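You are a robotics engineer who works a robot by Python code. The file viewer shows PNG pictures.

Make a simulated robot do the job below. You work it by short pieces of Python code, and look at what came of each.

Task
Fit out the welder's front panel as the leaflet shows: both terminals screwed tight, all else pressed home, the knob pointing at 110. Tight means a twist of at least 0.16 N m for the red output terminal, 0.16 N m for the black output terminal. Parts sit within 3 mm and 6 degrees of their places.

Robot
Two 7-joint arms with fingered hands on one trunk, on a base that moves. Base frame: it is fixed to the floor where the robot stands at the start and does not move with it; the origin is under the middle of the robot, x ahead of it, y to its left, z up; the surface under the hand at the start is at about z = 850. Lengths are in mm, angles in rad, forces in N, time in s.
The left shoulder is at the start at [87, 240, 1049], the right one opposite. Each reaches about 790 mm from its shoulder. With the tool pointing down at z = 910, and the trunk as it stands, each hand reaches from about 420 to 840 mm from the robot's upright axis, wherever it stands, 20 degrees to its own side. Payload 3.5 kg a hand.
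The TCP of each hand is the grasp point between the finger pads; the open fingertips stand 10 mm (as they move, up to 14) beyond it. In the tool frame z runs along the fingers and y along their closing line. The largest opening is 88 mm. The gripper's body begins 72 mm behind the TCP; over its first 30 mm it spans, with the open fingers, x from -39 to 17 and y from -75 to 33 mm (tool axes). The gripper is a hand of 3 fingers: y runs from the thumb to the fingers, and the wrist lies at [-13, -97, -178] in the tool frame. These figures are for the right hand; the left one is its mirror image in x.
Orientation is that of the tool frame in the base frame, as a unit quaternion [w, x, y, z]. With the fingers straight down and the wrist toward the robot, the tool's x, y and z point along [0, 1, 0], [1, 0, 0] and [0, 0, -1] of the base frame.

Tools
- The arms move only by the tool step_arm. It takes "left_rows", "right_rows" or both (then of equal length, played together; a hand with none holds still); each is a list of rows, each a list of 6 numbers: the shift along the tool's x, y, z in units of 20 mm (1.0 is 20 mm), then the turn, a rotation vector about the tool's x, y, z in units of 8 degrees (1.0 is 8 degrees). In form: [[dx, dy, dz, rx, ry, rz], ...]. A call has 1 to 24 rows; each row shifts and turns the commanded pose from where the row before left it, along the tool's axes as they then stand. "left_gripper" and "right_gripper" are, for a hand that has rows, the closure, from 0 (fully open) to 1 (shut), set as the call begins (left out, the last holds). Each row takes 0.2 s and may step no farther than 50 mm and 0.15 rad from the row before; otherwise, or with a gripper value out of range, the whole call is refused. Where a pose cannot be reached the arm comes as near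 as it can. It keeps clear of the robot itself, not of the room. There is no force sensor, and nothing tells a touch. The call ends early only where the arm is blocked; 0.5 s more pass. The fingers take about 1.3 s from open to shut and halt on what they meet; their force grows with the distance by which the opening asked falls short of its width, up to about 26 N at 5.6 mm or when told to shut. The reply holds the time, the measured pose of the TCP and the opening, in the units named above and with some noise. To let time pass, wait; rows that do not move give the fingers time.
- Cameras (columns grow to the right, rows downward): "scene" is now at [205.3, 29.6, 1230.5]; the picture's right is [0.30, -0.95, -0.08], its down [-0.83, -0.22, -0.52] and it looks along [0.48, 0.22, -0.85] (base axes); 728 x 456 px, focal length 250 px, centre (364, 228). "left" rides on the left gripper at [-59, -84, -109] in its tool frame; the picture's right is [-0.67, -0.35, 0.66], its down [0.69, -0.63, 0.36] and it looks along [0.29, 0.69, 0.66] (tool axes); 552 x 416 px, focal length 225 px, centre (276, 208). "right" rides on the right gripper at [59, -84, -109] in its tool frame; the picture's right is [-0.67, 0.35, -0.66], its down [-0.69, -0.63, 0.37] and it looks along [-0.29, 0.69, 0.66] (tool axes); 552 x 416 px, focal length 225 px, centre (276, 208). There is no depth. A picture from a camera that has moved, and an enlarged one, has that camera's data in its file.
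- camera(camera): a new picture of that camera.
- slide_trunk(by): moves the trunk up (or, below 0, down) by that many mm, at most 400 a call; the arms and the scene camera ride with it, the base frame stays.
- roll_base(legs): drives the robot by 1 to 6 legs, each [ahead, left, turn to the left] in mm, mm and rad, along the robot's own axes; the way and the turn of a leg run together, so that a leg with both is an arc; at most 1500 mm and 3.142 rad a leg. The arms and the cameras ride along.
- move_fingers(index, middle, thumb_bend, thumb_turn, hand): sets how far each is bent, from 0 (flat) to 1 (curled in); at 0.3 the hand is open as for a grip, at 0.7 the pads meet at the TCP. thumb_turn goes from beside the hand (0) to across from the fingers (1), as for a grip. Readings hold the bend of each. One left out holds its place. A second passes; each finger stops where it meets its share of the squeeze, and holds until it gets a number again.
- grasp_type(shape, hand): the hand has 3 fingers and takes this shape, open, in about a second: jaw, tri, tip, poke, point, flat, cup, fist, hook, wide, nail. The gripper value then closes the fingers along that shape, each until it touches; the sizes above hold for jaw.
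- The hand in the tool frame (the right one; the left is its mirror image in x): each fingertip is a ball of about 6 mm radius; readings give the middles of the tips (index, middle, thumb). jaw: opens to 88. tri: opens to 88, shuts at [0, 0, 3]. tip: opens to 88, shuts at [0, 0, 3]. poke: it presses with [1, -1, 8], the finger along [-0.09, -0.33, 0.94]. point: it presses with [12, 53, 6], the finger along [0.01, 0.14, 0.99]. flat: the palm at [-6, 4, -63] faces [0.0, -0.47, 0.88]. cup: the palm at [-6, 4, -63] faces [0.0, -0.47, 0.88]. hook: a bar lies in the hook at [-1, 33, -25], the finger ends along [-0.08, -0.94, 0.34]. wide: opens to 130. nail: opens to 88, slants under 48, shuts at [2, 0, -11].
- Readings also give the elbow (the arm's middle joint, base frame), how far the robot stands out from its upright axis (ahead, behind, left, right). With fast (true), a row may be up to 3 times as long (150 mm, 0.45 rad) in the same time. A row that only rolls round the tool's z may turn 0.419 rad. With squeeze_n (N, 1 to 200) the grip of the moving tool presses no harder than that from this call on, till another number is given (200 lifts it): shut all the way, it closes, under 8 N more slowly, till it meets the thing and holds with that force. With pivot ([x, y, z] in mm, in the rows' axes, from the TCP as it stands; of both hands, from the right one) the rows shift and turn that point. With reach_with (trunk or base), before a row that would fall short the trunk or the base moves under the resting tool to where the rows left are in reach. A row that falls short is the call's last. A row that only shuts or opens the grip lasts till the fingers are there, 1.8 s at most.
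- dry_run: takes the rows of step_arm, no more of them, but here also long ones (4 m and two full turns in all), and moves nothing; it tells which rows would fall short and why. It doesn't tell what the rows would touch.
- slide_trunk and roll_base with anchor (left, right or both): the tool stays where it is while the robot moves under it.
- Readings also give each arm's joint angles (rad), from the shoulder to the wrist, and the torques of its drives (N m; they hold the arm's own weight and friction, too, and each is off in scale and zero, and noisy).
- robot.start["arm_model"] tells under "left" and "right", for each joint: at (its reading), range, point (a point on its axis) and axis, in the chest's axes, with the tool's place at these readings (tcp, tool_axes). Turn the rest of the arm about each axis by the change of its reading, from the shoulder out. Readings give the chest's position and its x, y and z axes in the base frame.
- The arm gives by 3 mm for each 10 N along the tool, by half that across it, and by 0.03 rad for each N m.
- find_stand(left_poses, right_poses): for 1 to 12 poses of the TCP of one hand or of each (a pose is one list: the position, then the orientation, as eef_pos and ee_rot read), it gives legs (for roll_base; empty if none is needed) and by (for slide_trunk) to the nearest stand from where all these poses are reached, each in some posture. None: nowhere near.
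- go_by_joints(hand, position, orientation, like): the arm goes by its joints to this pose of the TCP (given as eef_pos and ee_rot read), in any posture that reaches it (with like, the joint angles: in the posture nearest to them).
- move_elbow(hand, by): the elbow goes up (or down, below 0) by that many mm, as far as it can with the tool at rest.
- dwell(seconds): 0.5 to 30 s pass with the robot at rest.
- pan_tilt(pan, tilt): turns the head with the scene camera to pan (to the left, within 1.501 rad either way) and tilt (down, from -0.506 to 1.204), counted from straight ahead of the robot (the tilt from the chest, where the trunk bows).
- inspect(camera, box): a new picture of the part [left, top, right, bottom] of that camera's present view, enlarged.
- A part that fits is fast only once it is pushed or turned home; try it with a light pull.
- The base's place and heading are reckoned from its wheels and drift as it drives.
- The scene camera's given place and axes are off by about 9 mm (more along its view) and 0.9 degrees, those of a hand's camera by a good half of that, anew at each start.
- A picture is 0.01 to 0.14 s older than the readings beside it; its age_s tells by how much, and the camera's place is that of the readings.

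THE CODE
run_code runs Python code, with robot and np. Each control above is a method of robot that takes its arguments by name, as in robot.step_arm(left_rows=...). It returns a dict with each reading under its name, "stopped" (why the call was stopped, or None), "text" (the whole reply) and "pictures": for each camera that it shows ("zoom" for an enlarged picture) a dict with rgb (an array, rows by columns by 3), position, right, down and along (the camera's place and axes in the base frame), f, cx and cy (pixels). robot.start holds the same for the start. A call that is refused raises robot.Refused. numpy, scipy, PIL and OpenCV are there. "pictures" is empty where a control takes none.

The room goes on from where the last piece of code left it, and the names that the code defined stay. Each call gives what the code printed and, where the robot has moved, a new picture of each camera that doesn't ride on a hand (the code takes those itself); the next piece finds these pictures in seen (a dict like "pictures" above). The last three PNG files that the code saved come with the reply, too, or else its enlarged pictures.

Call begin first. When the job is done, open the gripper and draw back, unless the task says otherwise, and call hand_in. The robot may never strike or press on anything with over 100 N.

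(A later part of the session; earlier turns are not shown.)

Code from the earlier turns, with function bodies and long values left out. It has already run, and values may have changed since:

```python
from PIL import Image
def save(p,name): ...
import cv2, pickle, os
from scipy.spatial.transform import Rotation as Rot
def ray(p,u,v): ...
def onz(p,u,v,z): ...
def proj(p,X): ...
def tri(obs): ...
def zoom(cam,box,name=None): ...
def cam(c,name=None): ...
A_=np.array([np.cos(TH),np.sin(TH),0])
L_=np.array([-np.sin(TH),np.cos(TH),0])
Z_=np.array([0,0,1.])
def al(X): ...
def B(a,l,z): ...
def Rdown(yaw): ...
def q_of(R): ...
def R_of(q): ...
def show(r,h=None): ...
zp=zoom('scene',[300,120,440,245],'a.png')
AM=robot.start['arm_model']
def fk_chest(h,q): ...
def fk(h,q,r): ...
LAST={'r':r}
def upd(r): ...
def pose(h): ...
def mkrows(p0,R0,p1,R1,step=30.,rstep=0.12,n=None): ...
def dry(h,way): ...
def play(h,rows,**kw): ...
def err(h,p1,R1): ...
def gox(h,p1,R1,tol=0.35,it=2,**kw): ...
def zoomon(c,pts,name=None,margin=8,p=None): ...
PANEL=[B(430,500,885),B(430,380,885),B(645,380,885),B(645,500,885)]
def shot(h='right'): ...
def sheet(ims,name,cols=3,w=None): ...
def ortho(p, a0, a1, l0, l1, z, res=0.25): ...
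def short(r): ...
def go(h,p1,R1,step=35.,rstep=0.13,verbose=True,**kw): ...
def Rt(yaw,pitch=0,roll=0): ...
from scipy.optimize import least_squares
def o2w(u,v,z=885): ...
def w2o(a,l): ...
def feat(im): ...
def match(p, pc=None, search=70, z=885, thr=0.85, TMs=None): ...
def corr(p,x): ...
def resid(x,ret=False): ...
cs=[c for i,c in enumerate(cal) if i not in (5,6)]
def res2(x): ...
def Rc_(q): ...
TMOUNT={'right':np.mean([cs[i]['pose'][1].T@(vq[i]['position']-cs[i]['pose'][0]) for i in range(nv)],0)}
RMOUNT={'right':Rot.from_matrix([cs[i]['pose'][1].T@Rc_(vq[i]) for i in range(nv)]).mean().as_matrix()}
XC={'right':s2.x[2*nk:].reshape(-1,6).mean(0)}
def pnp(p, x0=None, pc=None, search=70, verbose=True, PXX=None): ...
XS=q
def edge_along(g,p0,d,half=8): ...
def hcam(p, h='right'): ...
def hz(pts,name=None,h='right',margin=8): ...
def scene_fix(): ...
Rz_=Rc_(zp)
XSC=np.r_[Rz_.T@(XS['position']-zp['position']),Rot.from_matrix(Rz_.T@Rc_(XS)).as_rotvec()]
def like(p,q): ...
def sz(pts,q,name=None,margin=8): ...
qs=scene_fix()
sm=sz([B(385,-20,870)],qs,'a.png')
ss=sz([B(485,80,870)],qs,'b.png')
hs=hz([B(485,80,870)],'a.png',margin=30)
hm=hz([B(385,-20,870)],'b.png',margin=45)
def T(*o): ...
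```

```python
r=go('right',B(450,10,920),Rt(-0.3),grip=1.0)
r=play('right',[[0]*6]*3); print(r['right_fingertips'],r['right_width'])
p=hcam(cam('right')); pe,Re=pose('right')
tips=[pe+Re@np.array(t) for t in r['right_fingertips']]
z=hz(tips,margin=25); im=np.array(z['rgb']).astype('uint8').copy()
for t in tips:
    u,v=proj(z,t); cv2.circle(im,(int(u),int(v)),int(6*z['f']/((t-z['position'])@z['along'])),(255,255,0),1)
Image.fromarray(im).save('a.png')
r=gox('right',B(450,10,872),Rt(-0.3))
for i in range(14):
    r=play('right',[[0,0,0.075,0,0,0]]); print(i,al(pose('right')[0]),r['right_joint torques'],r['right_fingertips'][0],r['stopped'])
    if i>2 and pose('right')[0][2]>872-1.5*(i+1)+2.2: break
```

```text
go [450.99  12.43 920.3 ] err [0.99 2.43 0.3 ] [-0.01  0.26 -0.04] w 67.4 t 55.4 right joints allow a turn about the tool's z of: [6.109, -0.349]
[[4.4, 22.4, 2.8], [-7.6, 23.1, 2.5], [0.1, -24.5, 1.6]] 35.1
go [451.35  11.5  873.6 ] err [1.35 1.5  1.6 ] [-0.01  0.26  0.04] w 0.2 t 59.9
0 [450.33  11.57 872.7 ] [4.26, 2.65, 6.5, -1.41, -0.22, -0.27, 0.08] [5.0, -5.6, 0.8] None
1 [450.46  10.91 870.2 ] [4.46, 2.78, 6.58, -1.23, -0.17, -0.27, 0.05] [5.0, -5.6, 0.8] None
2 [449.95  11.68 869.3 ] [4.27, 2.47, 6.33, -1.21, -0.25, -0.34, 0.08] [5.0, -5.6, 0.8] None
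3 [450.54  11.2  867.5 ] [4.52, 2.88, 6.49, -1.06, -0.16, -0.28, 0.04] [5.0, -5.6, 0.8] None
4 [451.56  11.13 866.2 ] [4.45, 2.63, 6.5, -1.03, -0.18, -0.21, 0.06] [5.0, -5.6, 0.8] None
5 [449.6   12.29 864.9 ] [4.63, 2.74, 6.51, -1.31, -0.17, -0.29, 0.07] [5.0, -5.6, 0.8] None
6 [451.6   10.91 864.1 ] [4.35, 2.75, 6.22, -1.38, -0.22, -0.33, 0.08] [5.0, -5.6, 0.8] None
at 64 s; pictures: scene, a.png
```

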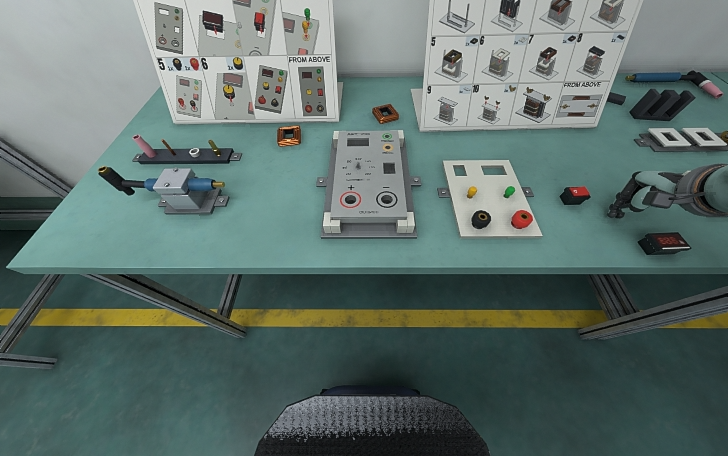

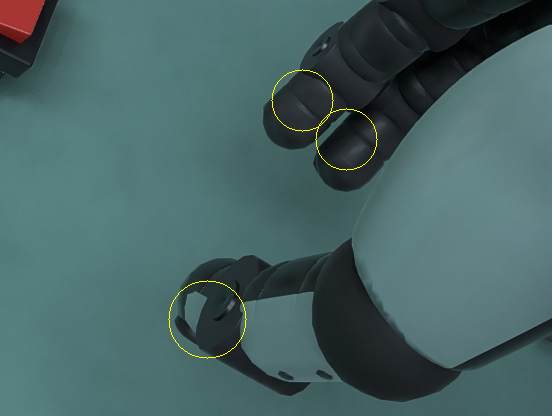

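```python
print(r['right_fingertips'],r['right_bend'])
def wrench(r,h='right',tau0=None):
    p,R,pts,axs=fk(h,r[h+'_joint angles'],r)
    J=np.vstack([np.cross(axs,(p-pts)/1000).T,axs.T])
    return J
def dF(r,r0,h='right'):
    J=wrench(r,h); dt=np.array(r[h+'_joint torques'])-np.array(r0[h+'_joint torques'])
    W=np.array([1/.2]*4+[1/.04]*3)
    F=np.linalg.lstsq(J[:3].T*W[:,None],-dt*W,rcond=None)[0]
    return al(F)
r0=r
for i in range(8):
    r=play('right',[[0,0,0.075,0,0,0]]); F=dF(r,r0); print(i,al(pose('right')[0]),r['right_joint torques'],r['right_fingertips'],F,r['stopped'])
    if F[2]>7: break
p=hcam(cam('right')); pe,Re=pose('right')
tips=[pe+Re@np.array(t) for t in r['right_fingertips']]
z=hz(tips,margin=25); im=np.array(z['rgb']).astype('uint8').copy()
for t in tips:
    u,v=proj(z,t); cv2.circle(im,(int(u),int(v)),int(6*z['f']/((t-z['position'])@z['along'])),(255,255,0),1)
Image.fromarray(im).save('a.png')
```

```text
[[5.0, -5.6, 0.8], [-9.8, -0.7, 2.4], [-1.9, 6.1, -1.5]] [0.73, 0.72, 0.76, 1.0]
0 [450.66  12.   862.6 ] [4.57, 2.86, 6.48, -1.24, -0.19, -0.25, 0.05] [[5.0, -5.6, 0.8], [-9.8, -0.7, 2.4], [-1.9, 6.1, -1.5]] [ 1.17 -0.1  -1.28] None
1 [450.54  11.93 860.  ] [4.5, 2.89, 6.51, -1.21, -0.19, -0.25, 0.03] [[5.0, -5.6, 0.8], [-9.8, -0.7, 2.4], [-1.9, 6.1, -1.5]] [ 1.21 -0.08 -1.28] None
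2 [451.68  11.2  858.6 ] [4.53, 2.94, 6.49, -1.24, -0.18, -0.24, 0.04] [[5.0, -5.6, 0.8], [-9.8, -0.7, 2.4], [-1.9, 6.1, -1.5]] [ 1.35 -0.08 -1.41] None
3 [451.26  11.93 858.6 ] [3.52, 1.84, 5.15, -0.31, 0.17, -0.22, 0.11] [[5.0, -5.6, 0.8], [-9.8, -0.7, 2.4], [-1.9, 6.1, -1.5]] [ 0.96 -1.66  2.57] None
4 [451.72  11.7  858.1 ] [2.76, 1.54, 4.17, -0.04, 0.34, -0.11, 0.06] [[5.0, -5.6, 0.8], [-9.3, -0.6, 2.1], [-1.9, 6.1, -1.5]] [ 1.15 -1.85  4.87] None
5 [452.98  11.77 858.7 ] [2.26, 1.1, 3.42, 0.34, 0.56, 0.2, -0.01] [[5.0, -5.6, 0.8], [-9.5, -0.8, 0.6], [-1.9, 6.1, -1.5]] [ 2.99 -2.04  5.88] None
6 [452.96  11.67 858.5 ] [0.81, 1.76, 1.58, 1.83, 0.88, 0.56, 0.02] [[5.0, -5.6, 0.8], [-9.1, -1.7, 1.5], [-1.9, 6.1, -1.5]] [ 6.15 -2.36  7.46] None
at 67 s; pictures: scene, a.png
```

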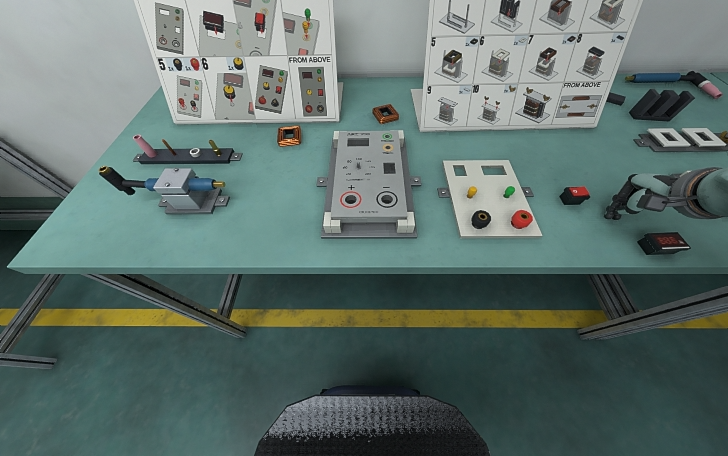

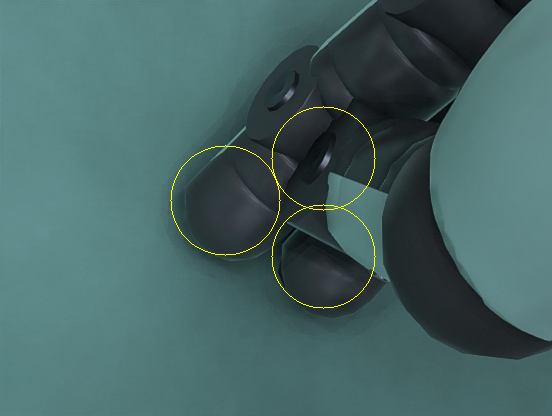

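```python
r=play('right',[[0,0,-0.5,0,0,0]]*2+[[0,0,-1.5,0,0,0]]*3)
r=go('right',B(500,430,960),Rt(-0.2))
upd(robot.dwell(seconds=0.5))
r=gox('right',B(505,450,906),Rt(-0.2))
r=play('right',[[0,0,0.075,0,0,0]])
r0=r; log=[]
for i in range(12):
    r=play('right',[[0,0,0.06,0,0,0]]); F=dF(r,r0); print(i,al(pose('right')[0]),r['right_joint torques'],r['right_fingertips'][1],F,r['stopped'])
    if F[2]>4: break
upd(robot.dwell(seconds=0.5)); print(al(pose('right')[0]))
zc=hz(PANEL,'a.png'); qc=pnp(zc); pose_c=pose('right')
r=play('right',[[0,0,-0.5,0,0,0]]*2+[[0,0,-1.5,0,0,0]]*1)
```

```text
go [502.79 430.1  957.4 ] err [ 2.79  0.1  -2.6 ] [ 0.06 -0.1  -0.34] w 0.2 t 72.0 right joints allow a turn about the tool's z of: [5.411, -1.047]
go [506.64 450.31 906.1 ] err [1.64 0.31 0.1 ] [-0.06  0.1   0.14] w 0.2 t 74.4
0 [504.29 449.72 904.  ] [11.57, 4.63, 6.73, -1.17, -0.37, -0.22, 0.09] [-9.9, -0.7, 1.6] [-0.52 -0.35  0.51] None
1 [505.36 448.69 903.8 ] [11.65, 3.84, 6.94, -1.49, -0.32, -0.14, 0.04] [-9.9, -0.7, 1.6] [ 0.07 -0.42  0.28] None
2 [506.6  449.07 901.  ] [11.81, 3.84, 6.96, -1.35, -0.32, -0.15, 0.04] [-9.9, -0.7, 1.6] [ 0.25 -0.48  0.  ] None
3 [506.   449.14 900.2 ] [11.77, 3.93, 6.95, -1.28, -0.32, -0.12, 0.05] [-9.9, -0.7, 1.6] [ 0.29 -0.3  -0.05] None
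4 [505.47 450.22 899.5 ] [11.65, 3.73, 6.94, -1.74, -0.29, -0.21, 0.0] [-9.9, -0.7, 1.6] [-0.03 -0.78  0.57] None
5 [505.66 450.17 899.1 ] [10.4, 2.88, 5.71, -1.12, -0.03, -0.14, 0.06] [-9.9, -0.7, 1.6] [-0.09 -1.19  3.88] None
6 [505.93 449.26 897.8 ] [9.44, 2.25, 4.94, -0.72, 0.27, -0.11, 0.09] [-9.1, -1.0, 2.5] [ 0.31 -1.67  6.32] None
[506.03 449.23 897.7 ]
pnp n 12 med px 0.03 max 0.17 corr [ 0.    0.83 -0.51] [ 0.04  0.1  -0.04]
at 80 s; pictures: scene, a.png
```

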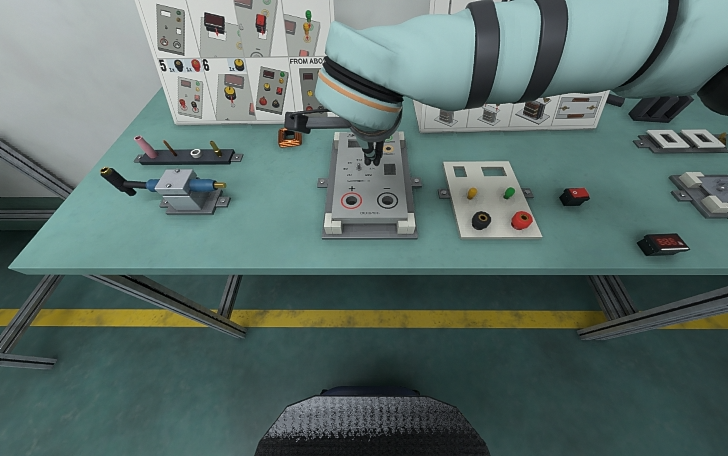

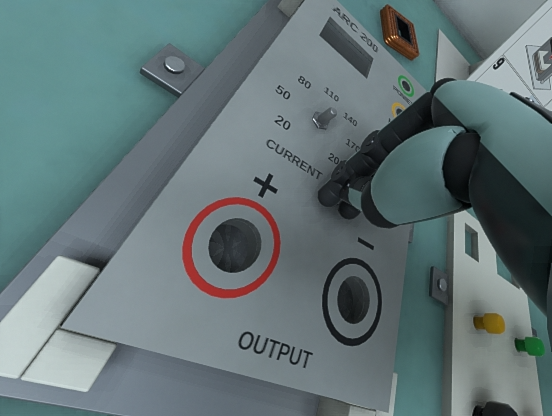

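```python
r=go('right',B(470,200,980),Rt(-0.2),grip=0.35)
LP=B(520,720,1010); LR=Rt(-1.15)
print(dry('left',[(B(450,760,1100),Rt(-0.6)),(LP,LR)]))
```

```text
go [469.36 199.95 978.5 ] err [-0.64 -0.05 -1.5 ] [ 0.18 -0.29 -0.1 ] w 56.8 t 82.2 right joints allow a turn about the tool's z of: [5.76, -0.698]
every row is in reach
left fingertips at the last pose, as now bent (base frame): [[333.0, 791.0, 1009.0], [345.0, 799.0, 1008.0], [274.0, 870.0, 1010.0]]
at 82 s; pictures: scene
```

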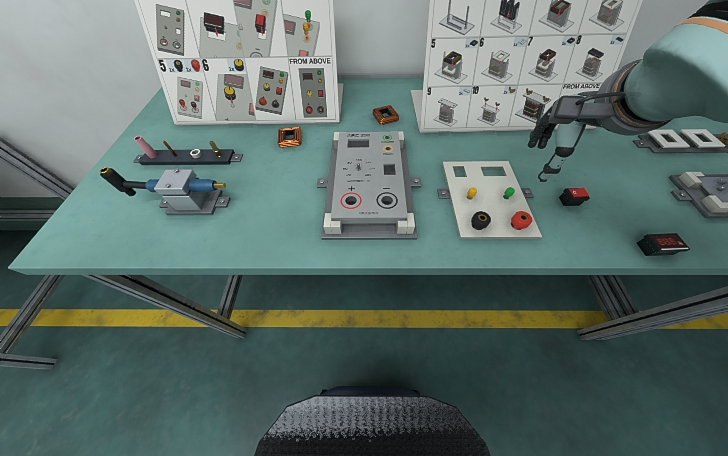

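```python
r=go('left',B(450,760,1100),Rt(-0.6))
r=go('left',B(520,700,1000),Rt(-1.0))
upd(robot.dwell(seconds=0.5))
pl=cam('left','a.png'); print(al(pl['position']))
zl=zoomon('left',PANEL,'b.png',p=pl); ql=pnp(zl)
```

```text
go [ 449.52  757.62 1100.6 ] err [-0.48 -2.38  0.6 ] [ 0.    0.   -0.11] w 87.9 t 83.9 left joints allow a turn about the tool's z of: [0.349, -1.92]
go [ 518.23  701.99 1000.9 ] err [-1.77  1.99  0.9 ] [0.23 0.03 0.29] w 87.9 t 86.0 left joints allow a turn about the tool's z of: [0.349, -1.745]
[ 425.01  740.03 1110.  ]
pnp n 18 med px 0.03 max 0.37 corr [-0.17 -5.31 -8.78] [-0.77 -0.17 -0.54]
at 87 s; pictures: scene, a.png, b.png
```

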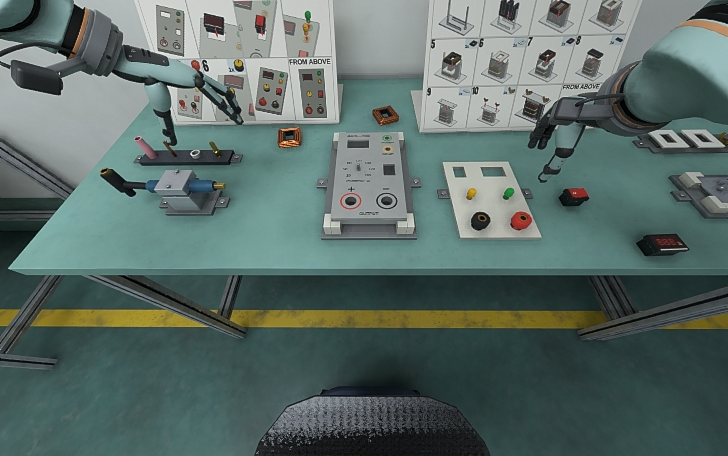

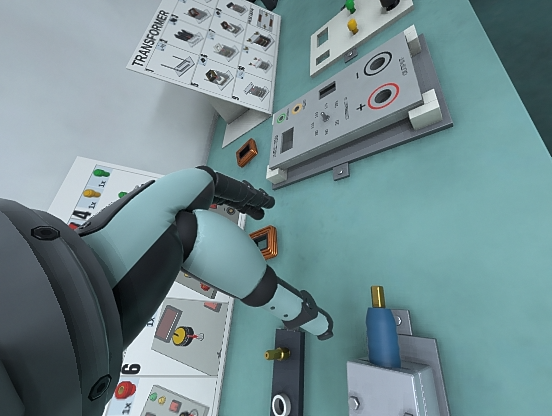

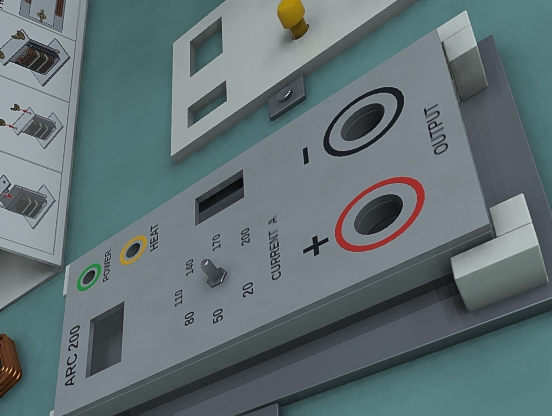

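```python
Rl=Rc_(zl); XC['left']=np.r_[Rl.T@(ql['position']-zl['position']),Rot.from_matrix(Rl.T@Rc_(ql)).as_rotvec()]
pe,Re=pose('left'); TMOUNT['left']=Re.T@(ql['position']-pe); RMOUNT['left']=Re.T@Rc_(ql); print(TMOUNT)
r=go('left',B(580,690,960),Rt(-1.0))
def virt(p,X,span,size=600,up=Z_):
    # upright view from p's place, centred on X, span mm wide at X
    o=np.array(p['position']); al_=(X-o); d=np.linalg.norm(al_); al_/=d
    ri=np.cross(al_,up); ri/=np.linalg.norm(ri); dn=np.cross(al_,ri)
    q=dict(position=o,right=ri,down=dn,along=al_,f=size*d/span,cx=size/2,cy=size/2)
    uu,vv=np.meshgrid(np.arange(size)+.5,np.arange(size)+.5)
    P=o+al_+ri*((uu-q['cx'])/q['f'])[...,None]+dn*((vv-q['cy'])/q['f'])[...,None]
    uv=proj(p,P).astype('float32')
    q['rgb']=cv2.remap(np.asarray(p['rgb']).astype('uint8'),uv[...,0]-.5,uv[...,1]-.5,cv2.INTER_CUBIC)
    return q
def bright(im,g=0.6): return (255*(np.asarray(im)/255.)**g).astype('uint8')
def draw(p,polys,col=(255,255,0),im=None,g=0.65):
    im=bright(p['rgb'],g).copy() if im is None else im
    for P in polys:
        uv=((proj(p,np.array(P))-0.5)*16).round().astype('int32')
        cv2.polylines(im,[uv],len(P)>2,col,1,cv2.LINE_AA,4)
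    return im
def rect(c,yaw,wa,wl,z=None):
    c=np.array(c,float); 
    if z is not None: c=np.r_[c[:2],z]
    ea=np.cos(yaw)*A_+np.sin(yaw)*L_; el=-np.sin(yaw)*A_+np.cos(yaw)*L_
    return [B(*c)+i*ea*wa/2+j*el*wl/2 for i,j in [(1,1),(1,-1),(-1,-1),(-1,1)]]
def circ(c,d,z=None,n=36):
    c=np.array(c,float)
    if z is not None: c=np.r_[c[:2],z]
    return [B(c[0]+d/2*np.cos(t),c[1]+d/2*np.sin(t),c[2]) for t in np.linspace(0,2*np.pi,n,endpoint=False)]
MC=np.array([386.7,-31.5,878])
print(dry('right',[(B(420,-31,950),Rt(-0.2)),(B(440,-31,930),Rt(0.04)),(B(387,-31,930),Rt(0.04)),(B(387,-31,876),Rt(0.04))]))
r=go('right',B(450,-90,950),Rt(-0.3),grip=0.2)
upd(robot.dwell(seconds=0.5))
m1=hz([B(*MC)],'a.png',margin=45)
r=go('right',B(387,-31,925),Rt(0.04))
upd(robot.dwell(seconds=0.5))
m2=hz([B(*MC)],'b.png',margin=45)
```

```text
{'right': array([  52.75,  -86.24, -115.68]), 'left': array([ -63.6 ,  -85.93, -116.66])}
go [580.34 690.55 959.8 ] err [ 0.34  0.55 -0.2 ] [ 0.15 -0.21 -0.43] w 87.9 t 87.7 left joints allow a turn about the tool's z of: [0.0, -1.222]
right hand would fall short: row 2, 3, 4 (row 2: joint 7 at its end (1 is at the shoulder); short by 10.0 mm and 0.087 rad; another posture of the arm reaches the last pose; with reach_with the robot looks for a place from which the rows are in reach)
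right fingertips at the last pose, as now bent (base frame): [[410.0, 89.0, 873.0], [415.0, 75.0, 873.0], [346.0, 63.0, 873.0]]
go [447.55 -92.59 950.4 ] err [-2.45 -2.59  0.4 ] [-0.05  0.1  -0.12] w 70.2 t 89.9 right joints allow a turn about the tool's z of: [5.934, 0.0]
go [408.97 -50.63 934.3 ] err [ 21.97 -19.63   9.3 ] [-0.16  0.02 -8.  ] w 70.2 t 92.0 right hand out of reach, approached as far as the arm can: row 2 (row 2: joint 7 at its end (1 is at the shoulder); short by 5.0 mm and 0.017 rad) | right joints allow a turn about the tool's z of: [2.269, 0.0]
at 93 s; pictures: scene, a.png, b.png
```

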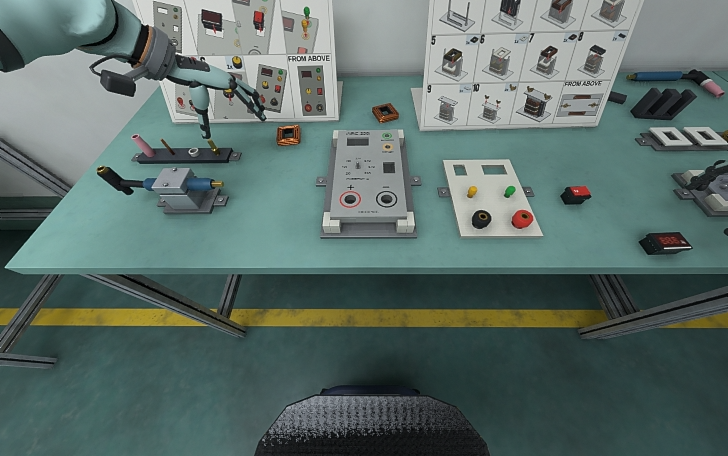

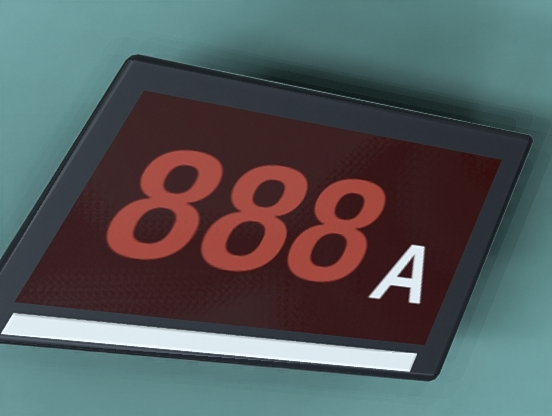

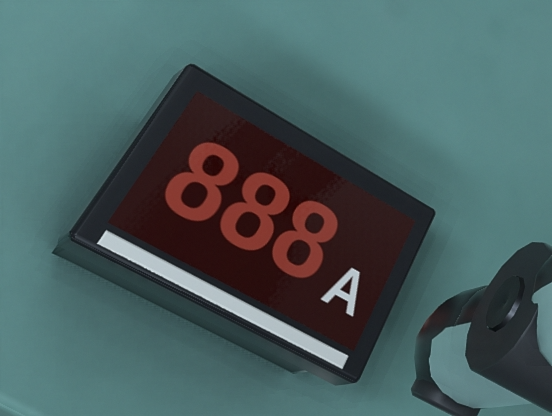

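```python
for n,a,b,c in [('FL',(134,56),(191,65),(258,101)),('FR',(532,136),(435,210),(484,179)),('NR',(434,379),(356,382),None),('NL',None,(70,236),(198,270)),('wNL',(2,333),(97,244),(222,272)),('wNR',(410,370),(342,368),None),('wFL',(14,312),(106,230),(226,259))]:
    o=[(p,*x) for p,x in zip((m1,m2,hm),(a,b,c)) if x]
    print(n,*T(*o))
r=LAST['r']; print(r['right_joint angles'],r['right_elbow'])
def ik(h,pt,Rt_,q0,r,w=0.0):
    rng=np.array(AM[h]['range'])
    def f(q):
        p,R,_,_=fk(h,q,r); return np.r_[(p-pt)/100,Rot.from_matrix(R@Rt_.T).as_rotvec(),w*(q-q0)]
    s=least_squares(f,np.clip(q0,rng[:,0]+1e-3,rng[:,1]-1e-3),bounds=(rng[:,0],rng[:,1]),max_nfev=60)
    return s.x,np.linalg.norm(s.fun[:6])
rng=np.array(AM['right']['range']); rs=np.random.RandomState(0); sols=[]
for i in range(60):
    q,e=ik('right',B(387,-31,876),Rt(0.04),rs.uniform(rng[:,0],rng[:,1]),r)
    if e<1e-3: sols.append(np.r_[q,al(fk('right',q,r)[2][3]),min((q-rng[:,0]).min(),(rng[:,1]-q).min())])
sols=np.array(sols); print(sols[np.argsort(sols[:,9])])
```

```text
FL [400.13  -8.27 873.98] [0.53 0.46 0.56]
FR [402.45 -57.33 874.97] [0.58 0.65 0.62]
NR [371.64 -59.03 873.96] [0.48 0.48]
NL [369.76  -9.04 875.46] [0.49 0.49]
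wNL [370.45 -13.05 875.44] [0.52 0.54 0.62]
wNR [372.25 -55.57 874.47] [0.47 0.47]
wFL [372.53 -12.87 875.63] [0.57 0.52 0.62]
[1.276, 2.244, -1.26, 2.035, -1.583, 0.742, -3.009] [45.7, -44.8, 1187.6]
[[   0.5     0.57    0.88    2.1     2.58    2.86    1.56  160.13   41.12  813.73    0.  ]
 [   0.5     0.57    0.88    2.1     2.58    2.86    1.56  159.88   40.9   813.79    0.01]
 [   0.5     0.57    0.88    2.1     2.59    2.85    1.57  159.58   40.64  813.86    0.01]
 [   0.43    0.62    0.85    2.1     2.84    2.65    1.82  141.55   24.83  819.17    0.02]
 [   0.43    0.63    0.84    2.1     2.86    2.64    1.83  140.62   24.02  819.51    0.01]
 [   0.4     0.65    0.83    2.1     1.89   -2.58    0.86  133.6    17.91  822.29    0.28]
 [   0.2     0.85    0.74    2.09    1.78   -2.14    0.73   80.76  -28.44  858.54    0.42]
 [   0.17    0.88    0.73    2.09    1.77   -2.09    0.72   74.35  -34.05  865.18    0.42]
 [   1.56    0.18    1.67    2.13    0.57   -2.86   -0.44  369.12  217.91  976.44    0.  ]
 [   1.56    0.18    1.67    2.13    0.56   -2.86   -0.45  369.21  217.98  976.78    0.01]
 [   1.57    0.18    1.68    2.13    0.56   -2.85   -0.45  369.36  218.08  977.29    0.01]
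 [   1.58    0.19    1.68    2.13    1.14    2.82    0.13  370.09  218.58  979.92    0.04]
 [   1.63    0.19    1.73    2.13    1.22    2.68    0.21  374.22  221.47  996.88    0.18]
 [  -0.33    1.32    0.71    2.06    1.71   -1.33    0.6    10.95  -88.86 1002.71    0.45]
 [  -0.34    1.33    0.71    2.06   -2.17    1.32    3.     10.66  -89.16 1004.93    0.  ]
 [   1.66    0.2     1.75    2.13    0.27   -2.62   -0.74  375.99  222.68 1005.72    0.24]
 [  -0.35    1.34    0.71    2.06    1.71   -1.31    0.6    10.32  -89.38 1006.75    0.45]
 [  -0.44    1.4     0.74    2.06    1.71   -1.21    0.58    7.76  -91.37 1029.22    0.46]
 [   1.76    0.22    1.83    2.12    1.31    2.44    0.3   380.05  224.92 1034.74    0.39]
 [   2.62    2.45   -2.38    2.09   -2.12    1.17    3.      4.99  -73.74 1038.68    0.  ]
 [   1.79    0.23    1.85    2.12    1.32    2.4     0.31  380.74  225.15 1043.1     0.39]
 [   1.81    0.24    1.87    2.12    1.33    2.35    0.32  381.19  225.2  1050.94    0.39]
 [   1.81    0.24    1.87    2.12   -0.05   -2.35   -1.06  381.2   225.26 1051.23    0.39]
 [   1.95    0.29    1.97    2.12   -0.28   -2.14   -1.29  380.35  222.64 1093.65    0.39]
 [  -0.86    1.56    0.96    2.04    1.71   -0.91    0.53    9.82  -88.8  1098.37    0.29]
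 [  -1.06    1.6     1.09    2.03    1.72   -0.81    0.51   13.71  -85.26 1120.43    0.09]
 [  -1.11    1.61    1.13    2.03    1.72   -0.79    0.51   14.82  -84.28 1125.4     0.04]
 [   2.29    0.5     2.21    2.11    1.45    1.58    0.45  348.91  190.46 1204.      0.36]
 [   0.86    2.27   -1.13    2.12    1.92   -0.36    0.26   50.25  -45.77 1211.19    0.3 ]
 [   0.75    2.29   -1.05    2.11    1.99   -0.31    0.2    56.44  -40.17 1220.11    0.28]
 [   0.7     2.3    -1.01    2.11    2.03   -0.28    0.16   59.48  -37.39 1224.17    0.27]
 [   0.53    2.34   -0.91    2.11   -1.01    0.2     3.     71.06  -26.71 1237.96    0.  ]
 [   0.35    2.41   -0.8     2.1    -0.28    0.13    2.38   88.59  -10.35 1254.71    0.16]
 [   2.5     0.68    2.33    2.1     1.47    1.24    0.49  308.4   153.42 1258.49    0.24]
 [   0.27    2.44   -0.77    2.09   -2.86   -0.13   -1.18   97.43   -2.06 1261.59    0.  ]
 [   0.27    2.44   -0.77    2.09   -2.86   -0.13   -1.18   97.5    -2.   1261.63    0.  ]
 [   0.27    2.44   -0.77    2.09   -2.86   -0.13   -1.18   97.5    -1.99 1261.64    0.  ]
 [   0.27    2.44   -0.77    2.09   -2.84   -0.13   -1.19   97.74   -1.77 1261.81    0.02]
 [   0.26    2.45   -0.76    2.09   -2.81   -0.13   -1.22   98.43   -1.12 1262.3     0.05]
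 [   0.26    2.45   -0.76    2.09   -2.8    -0.13   -1.23   98.57   -0.99 1262.4     0.06]
 [   0.25    2.45   -0.76    2.09   -2.7    -0.14   -1.32  100.55    0.87 1263.79    0.11]
 [   0.14    2.51   -0.72    2.09   -2.18   -0.2    -1.77  115.4    14.84 1272.84    0.05]
 [   0.12    2.53   -0.71    2.09    0.93    0.21    1.21  118.69   17.93 1274.54    0.04]
 [   0.12    2.53   -0.71    2.09    0.94    0.22    1.2   119.21   18.42 1274.79    0.04]
 [   0.08    2.56   -0.7     2.08    1.04    0.25    1.1   126.27   25.07 1278.05    0.01]
 [   0.08    2.56   -0.7     2.08   -1.97   -0.26   -1.92  126.73   25.51 1278.25    0.01]
 [   2.95    1.12    2.46    2.07    1.45    0.51    0.6   187.98   50.6  1303.63    0.02]
 [   2.86    1.04    2.45    2.08   -1.35   -0.64   -2.25  211.22   69.84 1303.85    0.11]]
at 93 s; pictures: none, as the robot has not moved
```

```python
WR=np.eye(3); WT=np.zeros(3)
def pose(h):
    r=LAST['r']; return WR@np.array(r[h+'_eef_pos'],float)+WT,WR@R_of(r[h+'_ee_rot'])
def toW(q):
    q=dict(q); q['position']=WR@q['position']+WT
    for k in ['right','down','along']: q[k]=WR@q[k]
    return q
def hcam(p,h='right'):
    q=toW(corr(p,XC[h])); pe,Re=pose(h)
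    q['position']=(q['position']+pe+Re@TMOUNT[h])/2
    R2=Rot.from_matrix([Rc_(q),Re@RMOUNT[h]]).mean().as_matrix(); q['right'],q['down'],q['along']=R2.T
    return q
def scene_fix():
    p=toW(corr(cam('scene'),XSC)); z=toW(corr(zoomon('scene',PANEL,p=p),XSC)); return pnp(z),z
def rest(t=0.5): return upd(robot.dwell(seconds=t))
r=go('right',B(420,60,980),Rt(-0.15))
r=go('left',B(520,720,1020),Rt(-0.9))
r=upd(robot.roll_base(legs=[[0,-200,0]])); print(short(r),r['robot x, y, heading'])
rest(1.0)
q,z=scene_fix()
print(al(pose('right')[0]))
print(dry('right',[(B(386,-33,950),Rt(0.04)),(B(386,-33,874),Rt(0.04))]))
```

```text
go [421.27  60.12 982.4 ] err [1.27 0.12 2.4 ] [ 0.12 -0.19  0.29] w 70.2 t 93.9 right joints allow a turn about the tool's z of: [5.934, -0.175]
go [ 518.15  721.11 1016.3 ] err [-1.85  1.11 -3.7 ] [ 0.    0.   -0.22] w 87.9 t 94.9 left joints allow a turn about the tool's z of: [0.349, -1.745]
 [-98.7, 229.8, 0.272]
pnp n 18 med px 0.07 max 0.25 corr [-1.58 -1.49 -0.03] [-0.03  0.02  0.03]
[ 421.2 -141.1  981.6]
every row is in reach
right fingertips at the last pose, as now bent (base frame): [[419.0, 88.0, 871.0], [424.0, 74.0, 871.0], [342.0, 58.0, 871.0]]
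at 98 s; pictures: scene, 209_zoom.png
```

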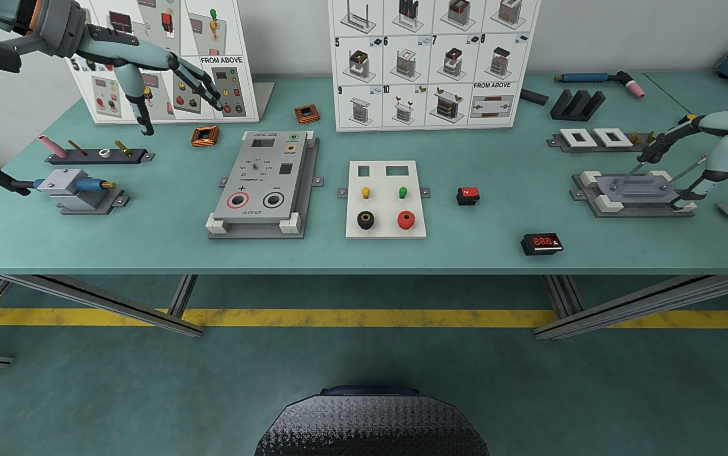

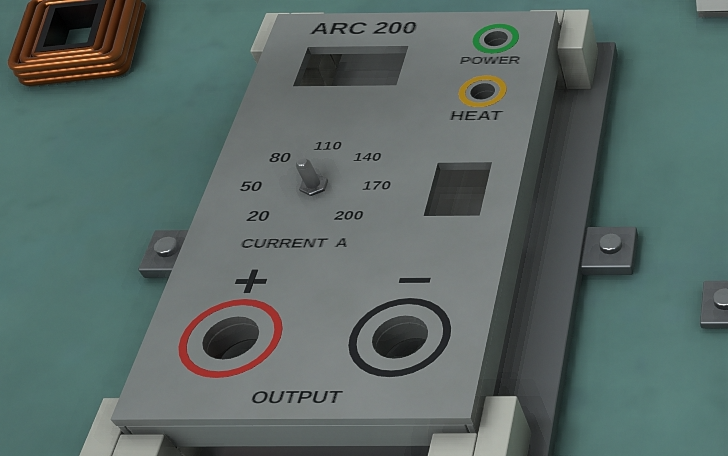

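```python
def rereg(q,z):
    global WR,WT
    # q: true pose, z: believed pose; planar correction that matches at the panel
    dR=Rc_(q)@Rc_(z).T; yaw=Rot.from_matrix(dR).as_rotvec()[2]; Rz=Rot.from_rotvec([0,0,yaw]).as_matrix()
    t=q['position']-Rz@z['position']; t[2]=0
    WR=Rz@WR; WT=Rz@WT+t; print('rereg yaw',np.degrees(yaw),'shift at panel',al(Rz@B(540,450,0)+t-B(540,450,0)))
rereg(q,z)
def grid(p,c,z,half=35,res=0.1,g=0.6,polys=(),every=5):
    im=bright(ortho(p,c[0]-half,c[0]+half,c[1]-half,c[1]+half,z,res),g).copy()
    for P in polys:
        Q=np.array([al(x) for x in P]); uv=np.c_[(c[1]+half-Q[:,1])/res,(c[0]+half-Q[:,0])/res]
        cv2.polylines(im,[(uv*16).round().astype('int32')],len(P)>2,(255,255,0),1,cv2.LINE_AA,4)
    return im
MC=np.array([386.0,-33.4,874.7]); MY=0.042
r=go('right',B(386,-33.4,950),Rt(MY),grip=0.35)
r=gox('right',B(386,-33.4,905),Rt(MY))
rest(); print(r['right_fingertips'])
m3=hz([B(*MC)],margin=55)
sheet([grid(p,MC,874.7,32,0.125,polys=[rect(MC,MY,30,49)]) for p in (m1,m2,m3)],'a.png')
```

```text
rereg yaw -0.039195216821730404 shift at panel [1.35 1.34 0.  ]
go [386.7  -35.14 950.6 ] err [ 0.7  -1.74  0.6 ] [-0.16  0.02 -0.31] w 57.4 t 100.1 right joints allow a turn about the tool's z of: [0.0, -0.349]
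go [384.78 -32.73 905.6 ] err [-1.22  0.67  0.6 ] [-0.45 -0.36 -0.15] w 57.4 t 102.7
[[5.0, 33.6, 3.2], [-10.4, 34.6, 3.5], [-0.9, -35.3, 2.5]]
at 103 s; pictures: scene, a.png
```

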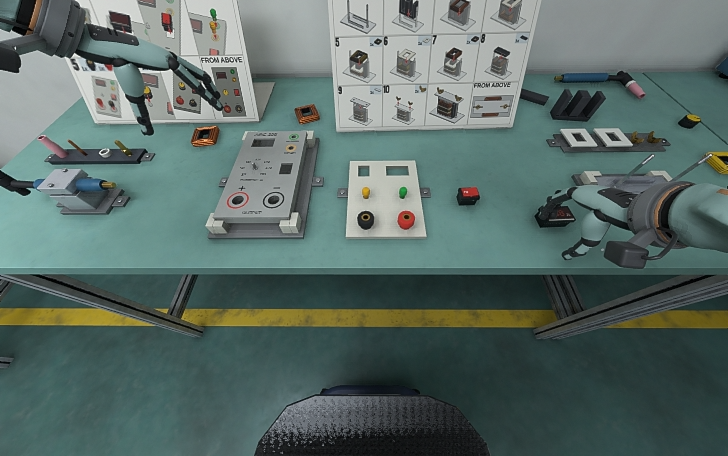

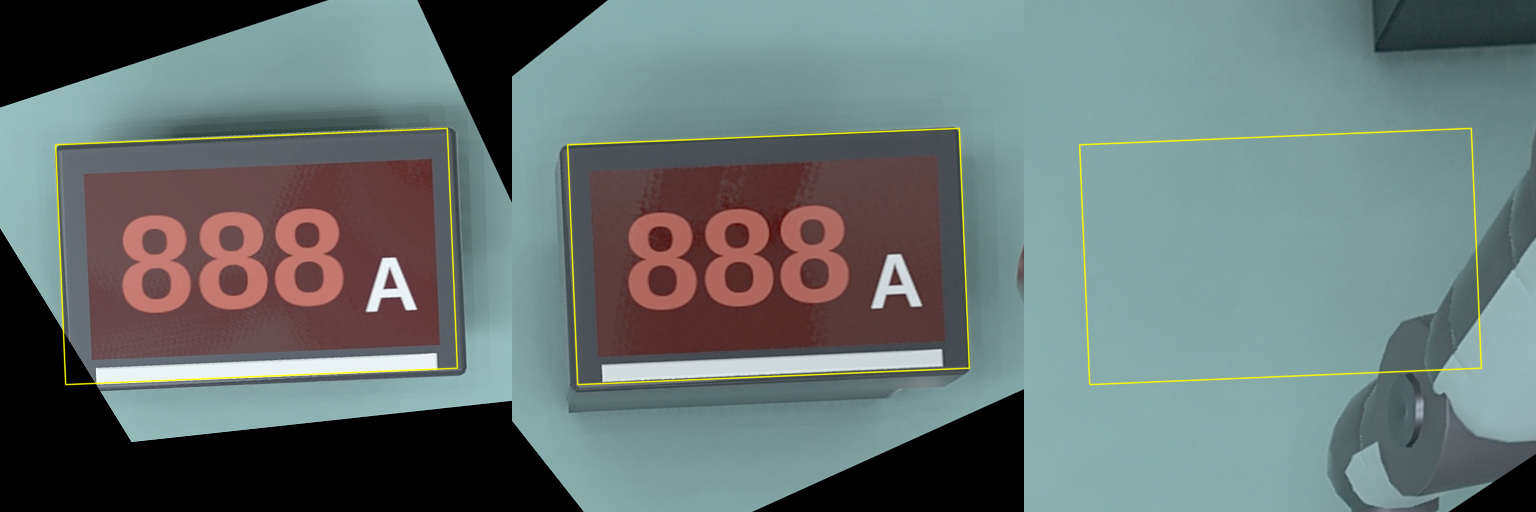

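```python
print(r['text'])
qs,_=scene_fix()
p=sz([B(440,-60,870)],qs,'a.png',margin=40)
h=hcam(cam('right','b.png'))
```

```text
time: 102.7
left_eef_pos: [360.0, 641.5, 1017.1]
left_ee_rot: [0.0, 0.892, 0.452, -0.002]
left_width: 87.9
left_shape: jaw
left_bend: [0.3, 0.3, 0.3, 0.97]
left_fingertips: [[-4.9, 49.5, 2.6], [9.2, 50.0, 3.2], [-0.6, -49.6, 1.5]]
left_joint angles: [-0.885, 2.297, 1.299, 1.536, 2.632, -1.171, -0.201]
left_joint torques: [9.0, 0.01, 8.13, -3.07, 0.39, 0.45, 0.11]
left_elbow: [-1.9, 737.0, 1185.9]
right_eef_pos: [378.9, 69.8, 905.6]
right_ee_rot: [0.005, 0.589, 0.808, 0.0]
right_width: 57.4
right_shape: jaw
right_bend: [0.44, 0.44, 0.44, 0.99]
right_fingertips: [[5.0, 33.6, 3.2], [-10.4, 34.6, 3.5], [-0.9, -35.3, 2.5]]
right_joint angles: [0.22, 1.951, 0.086, 2.524, -2.29, 1.166, -2.211]
right_joint torques: [4.16, 7.72, 5.44, -2.26, -0.15, -0.21, -0.03]
right_elbow: [178.7, -230.8, 1158.0]
right joints allow a turn about the tool's z of: [5.585, 0.0]
trunk travel left (down, up): [-141.0, 314.0]
robot x, y, heading: [-98.7, 230.0, 0.272]
stands out: [603.0, 260.0, 538.0, 591.0]
chest position: [-47.1, 244.4, 1056.1]
chest axes: [[0.93, 0.2608, -0.259], [-0.2702, 0.9628, -0.0004], [0.2493, 0.0704, 0.9659]]
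head pan, tilt: [0.0, 0.749]
pnp n 18 med px 0.07 max 0.25 corr [ 0.12 -0.51 -0.66] [-0.04 -0.    0.  ]
at 103 s; pictures: a.png, b.png
```

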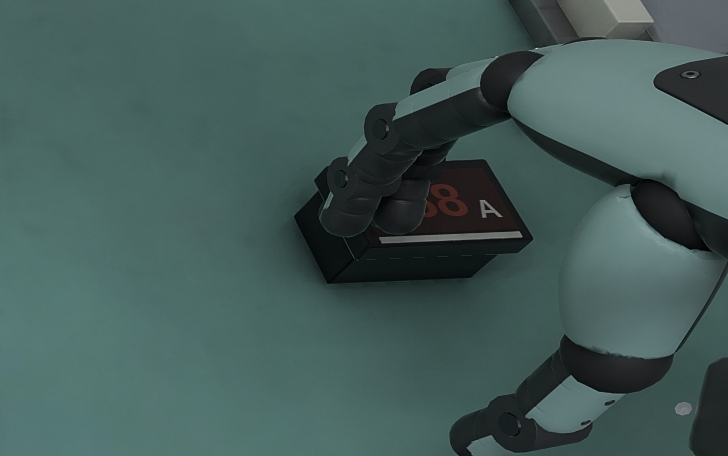

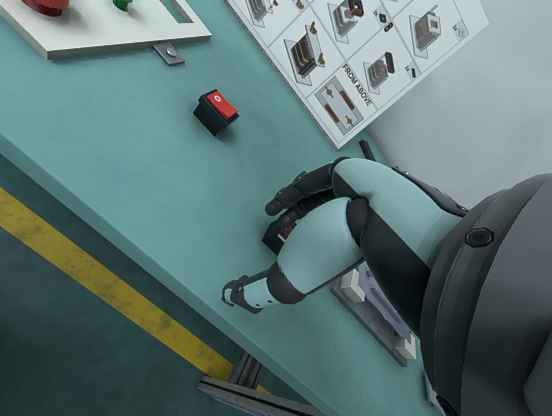

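```python
r=upd(robot.slide_trunk(by=100)); print(short(r),al(pose('right')[0]),r['right_joint angles'],r['chest axes'],r['chest position'])
r=go('right',B(470,20,1060),Rt(-0.2),step=15); print(r['right_joint angles'],al(np.array(r['right_elbow'])))
r=go('right',B(500,200,1080),Rt(-0.2),step=15); print(r['right_joint angles'],al(np.array(r['right_elbow'])))
```

```text
[ 383.76  -34.52 1003.7 ] [-0.321, 2.384, 0.265, 2.342, -2.217, 0.656, -1.834] [[0.9552, 0.268, -0.1251], [-0.2702, 0.9628, 0.0], [0.1205, 0.0338, 0.9921]] [-86.2, 232.9, 1164.5]
go [ 470.8    20.43 1060.1 ] err [0.8  0.43 0.1 ] [ 0.34 -0.33 -0.3 ] w 57.4 t 107.8 right joints allow a turn about the tool's z of: [0.349, -0.698]
[-0.761, 2.529, 0.953, 1.969, -2.032, 1.1, -1.986] [ 178.16 -161.9  1344.  ]
go [ 475.59   56.99 1065.8 ] err [ -24.41 -143.01  -14.2 ] [ 0.34 -0.33 -0.3 ] w 57.4 t 108.8 right hand out of reach, approached as far as the arm can: row 3 (row 3: joint 1, 2 at its end (1 is at the shoulder); short by 5.0 mm and 0.0 rad) | right joints allow a turn about the tool's z of: [0.0, -0.698]
[-1.147, 2.557, 1.454, 1.918, -2.272, 1.433, -2.098] [ 210.11 -169.43 1296.2 ]
at 109 s; pictures: scene
```

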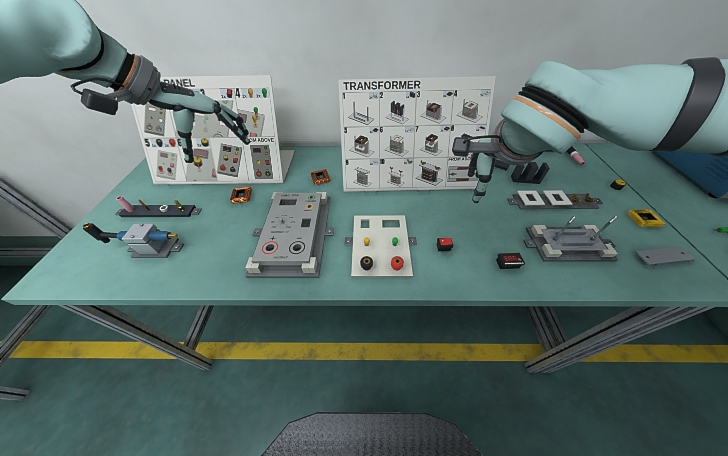

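```python
r=upd(robot.slide_trunk(by=150)); print(short(r),al(pose('right')[0]),al(pose('left')[0]),r['chest axes'],r['chest position'])
def raw(p,R): return [float(x) for x in WR.T@(p-WT)],q_of(WR.T@R)
QGOOD=[2.55,0.83,-1.85,1.9,-1.95,1.35,-1.92]
pp,qq=raw(B(430,200,1330),Rt(0))
print(ik('right',np.array(pp),R_of(qq),np.array(QGOOD),r,0.003))
r=upd(robot.go_by_joints(hand='right',position=pp,orientation=qq,like=QGOOD)); print(r['text'])
```

```text
the left hand was carried 16.0 mm aside | the right hand was carried 24.0 mm aside [ 452.38   58.27 1271.4 ] [ 504.37  524.   1300.1 ] [[0.9627, 0.2701, -0.0145], [-0.2702, 0.9628, -0.0003], [0.0138, 0.0042, 0.9999]] [-119.9, 224.4, 1315.5]
(array([ 2.36,  0.87, -1.87,  1.81, -1.81,  1.3 , -2.12]), np.float64(5.425604931096136e-06))
time: 116.6
left_eef_pos: [343.7, 638.4, 1301.7]
left_ee_rot: [0.009, 0.892, 0.451, 0.025]
left_width: 87.9
left_shape: jaw
left_bend: [0.3, 0.3, 0.3, 0.97]
left_fingertips: [[-4.9, 49.5, 2.6], [9.2, 50.0, 3.2], [-0.6, -49.6, 1.5]]
left_joint angles: [-1.108, 2.555, 1.178, 1.225, 2.859, -1.15, -0.438]
left_joint torques: [11.65, -1.18, 7.09, -4.17, 0.46, 0.4, 0.11]
left_elbow: [-27.9, 686.3, 1470.2]
right_eef_pos: [359.3, 307.0, 1330.1]
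right_ee_rot: [0.0, 0.603, 0.798, 0.0]
right_width: 57.4
right_shape: jaw
right_bend: [0.44, 0.44, 0.44, 0.99]
right_fingertips: [[5.0, 33.6, 3.2], [-10.4, 34.6, 3.5], [-0.9, -35.3, 2.5]]
right_joint angles: [2.346, 0.885, -1.841, 1.831, -1.833, 1.314, -2.121]
right_joint torques: [9.31, 3.45, 5.28, -4.66, -0.27, -0.25, 0.03]
right_elbow: [206.3, -8.4, 1562.9]
trunk travel left (down, up): [-391.0, 64.0]
robot x, y, heading: [-98.7, 230.0, 0.272]
stands out: [585.0, 260.0, 495.0, 379.0]
chest position: [-118.5, 224.8, 1317.2]
chest axes: [[0.9627, 0.2701, -0.0142], [-0.2702, 0.9628, -0.0009], [0.0134, 0.0047, 0.9999]]
head pan, tilt: [0.0, 0.749]
at 117 s; pictures: scene
```

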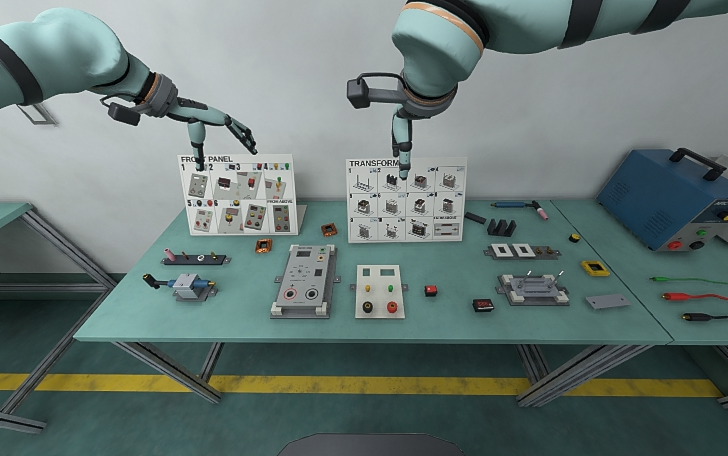

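```python
r450=cs[0]['r']
def cond(h,q,r):
    p,R,pts,axs=fk(h,q,r); J=np.vstack([np.cross(axs,(p-pts)/300).T,axs.T]); return np.linalg.svd(J)[1][5]
def explore(h,pt,R,r,n=50,top=8):
    rng=np.array(AM[h]['range']); sols=[]
    for i in range(n):
        q,e=ik(h,pt,R,rs.uniform(rng[:,0],rng[:,1]),r)
        if e<1e-3: sols.append(np.r_[q,al(fk(h,q,r)[2][3]),min((q-rng[:,0]).min(),(rng[:,1]-q).min()),cond(h,q,r)])
    sols=np.array(sols); print(sols[np.argsort(-sols[:,10]*sols[:,11])][:top])
explore('left',B(580,690,960),Rt(-1.0),r450)
for c in cs[:3]: print(cond('right',c['r']['right_joint angles'],c['r']))
print(cond('right',[0.22, 1.951, 0.086, 2.524, -2.29, 1.166, -2.211],r450))
robot.pan_tilt(pan=1.5,tilt=0.9); pb=cam('scene','a.png')
robot.pan_tilt(pan=-1.5,tilt=0.9); pb2=cam('scene','b.png')
upd(robot.pan_tilt(pan=0,tilt=0.75));
```

```text
[[   1.24    0.96   -0.34    1.44    2.08   -1.87    0.17  305.94  871.52  996.94    0.78    0.37]
 [   1.25    0.98   -0.36    1.44    2.09   -1.85    0.16  304.73  874.19 1000.78    0.77    0.37]
 [   1.34    1.13   -0.62    1.45   -1.93    1.62    2.23  294.32  893.22 1038.73    0.78    0.32]
 [   1.32    1.1    -0.58    1.44    2.16   -1.65    0.07  295.95  890.77 1032.24    0.71    0.35]
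 [   1.37    1.15   -0.67    1.45    2.19   -1.58    0.03  292.87  895.24 1044.96    0.68    0.34]
 [   1.99    1.32   -1.7     1.46   -1.14    1.06    2.21  275.12  891.14 1161.23    0.8     0.29]
 [   1.47    1.22   -0.87    1.45   -1.72    1.44    2.27  287.07  901.25 1072.09    0.73    0.31]
 [   1.37    1.16   -0.69    1.45    2.19   -1.57    0.02  292.22  896.08 1047.79    0.67    0.34]]
0.3711552919995987
0.35109719053206284
0.34239174356402907
0.0337147426577738
at 124 s; pictures: scene, a.png, b.png
```

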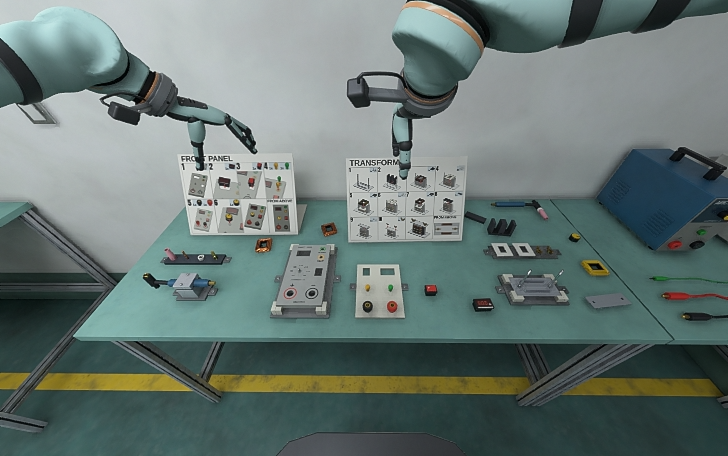

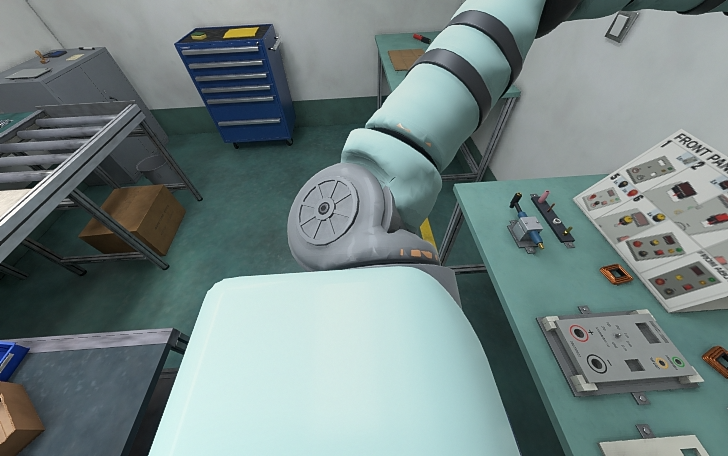

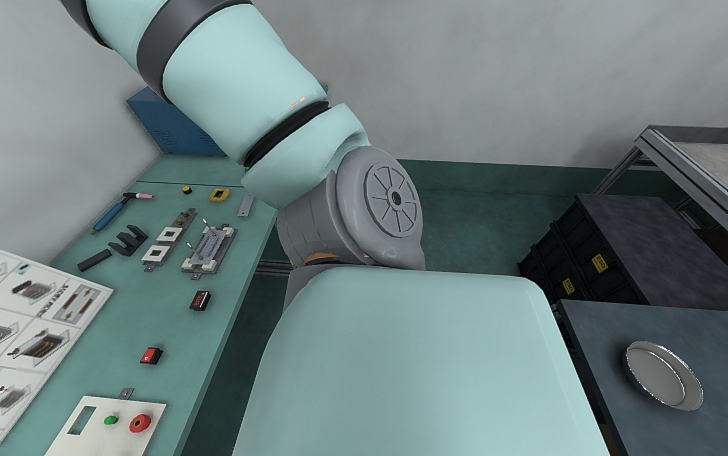

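```python
for z_ in (850,800,750,700): print(z_,al(onz(pb,174,329,z_)),al(onz(pb2,560,300,z_)))
QL=[1.32,1.1,-0.58,1.44,2.16,-1.65,0.07]
r=LAST['r']; base=al(np.r_[r['robot x, y, heading'][:2],0]); print(base)
pp,qq=raw(B(470,500,1300),Rt(-0.8))
print(ik('left',np.array(pp),R_of(qq),np.array(QL),r,0.003))
r=upd(robot.go_by_joints(hand='left',position=pp,orientation=qq,like=QL)); print(short(r),r['left_joint angles'],al(pose('left')[0]),al(np.array(r['left_elbow'])))
```

```text
850 [-511.45  562.6   850.  ] [-559.01 -149.91  850.  ]
800 [-548.12  580.    800.  ] [-599.27 -173.75  800.  ]
750 [-584.79  597.41  750.  ] [-639.54 -197.58  750.  ]
700 [-621.45  614.82  700.  ] [-679.81 -221.41  700.  ]
[-33.53 248.03   0.  ]
(array([ 1.23,  1.23, -0.67,  1.63,  2.21, -1.64,  0.38]), np.float64(4.526987853651037e-06))
 [1.292, 1.278, -0.785, 1.644, 2.227, -1.548, 0.342] [ 470.49  499.28 1300.4 ] [ 184.32  720.56 1372.3 ]
at 128 s; pictures: scene
```

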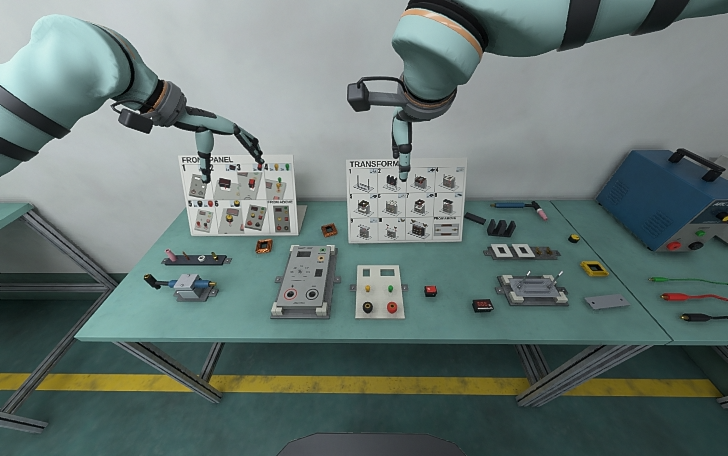

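```python
r=upd(robot.roll_base(legs=[[-65,-260,0]])); print(short(r),al(np.r_[r['robot x, y, heading'][:2],0]),r['robot x, y, heading'])
r=upd(robot.slide_trunk(by=-130)); print(short(r),al(pose('right')[0]),al(pose('left')[0]))
r=upd(robot.slide_trunk(by=-120)); print(short(r),al(pose('right')[0]),al(pose('left')[0]),r['right_joint angles'],r['left_joint angles'],r['chest position'])
rest(1.0)
q,z=scene_fix()
```

```text
[-85.36 -16.97   0.  ] [-77.7, -39.2, 0.28]
 [ 367.35  -62.13 1201.5 ] [ 405.98  238.63 1170.9 ]
 [ 367.06  -62.05 1081.7 ] [ 406.6   238.25 1052.  ] [2.515, 1.042, -1.567, 2.063, -2.014, 1.677, -2.096] [1.41, 1.552, -0.607, 1.932, 2.327, -1.545, 0.478] [-37.3, -24.4, 1059.9]
pnp n 17 med px 0.11 max 0.61 corr [-0.48 -1.57 -1.13] [-0.06  0.09  0.13]
at 135 s; pictures: scene, 245_zoom.png
```

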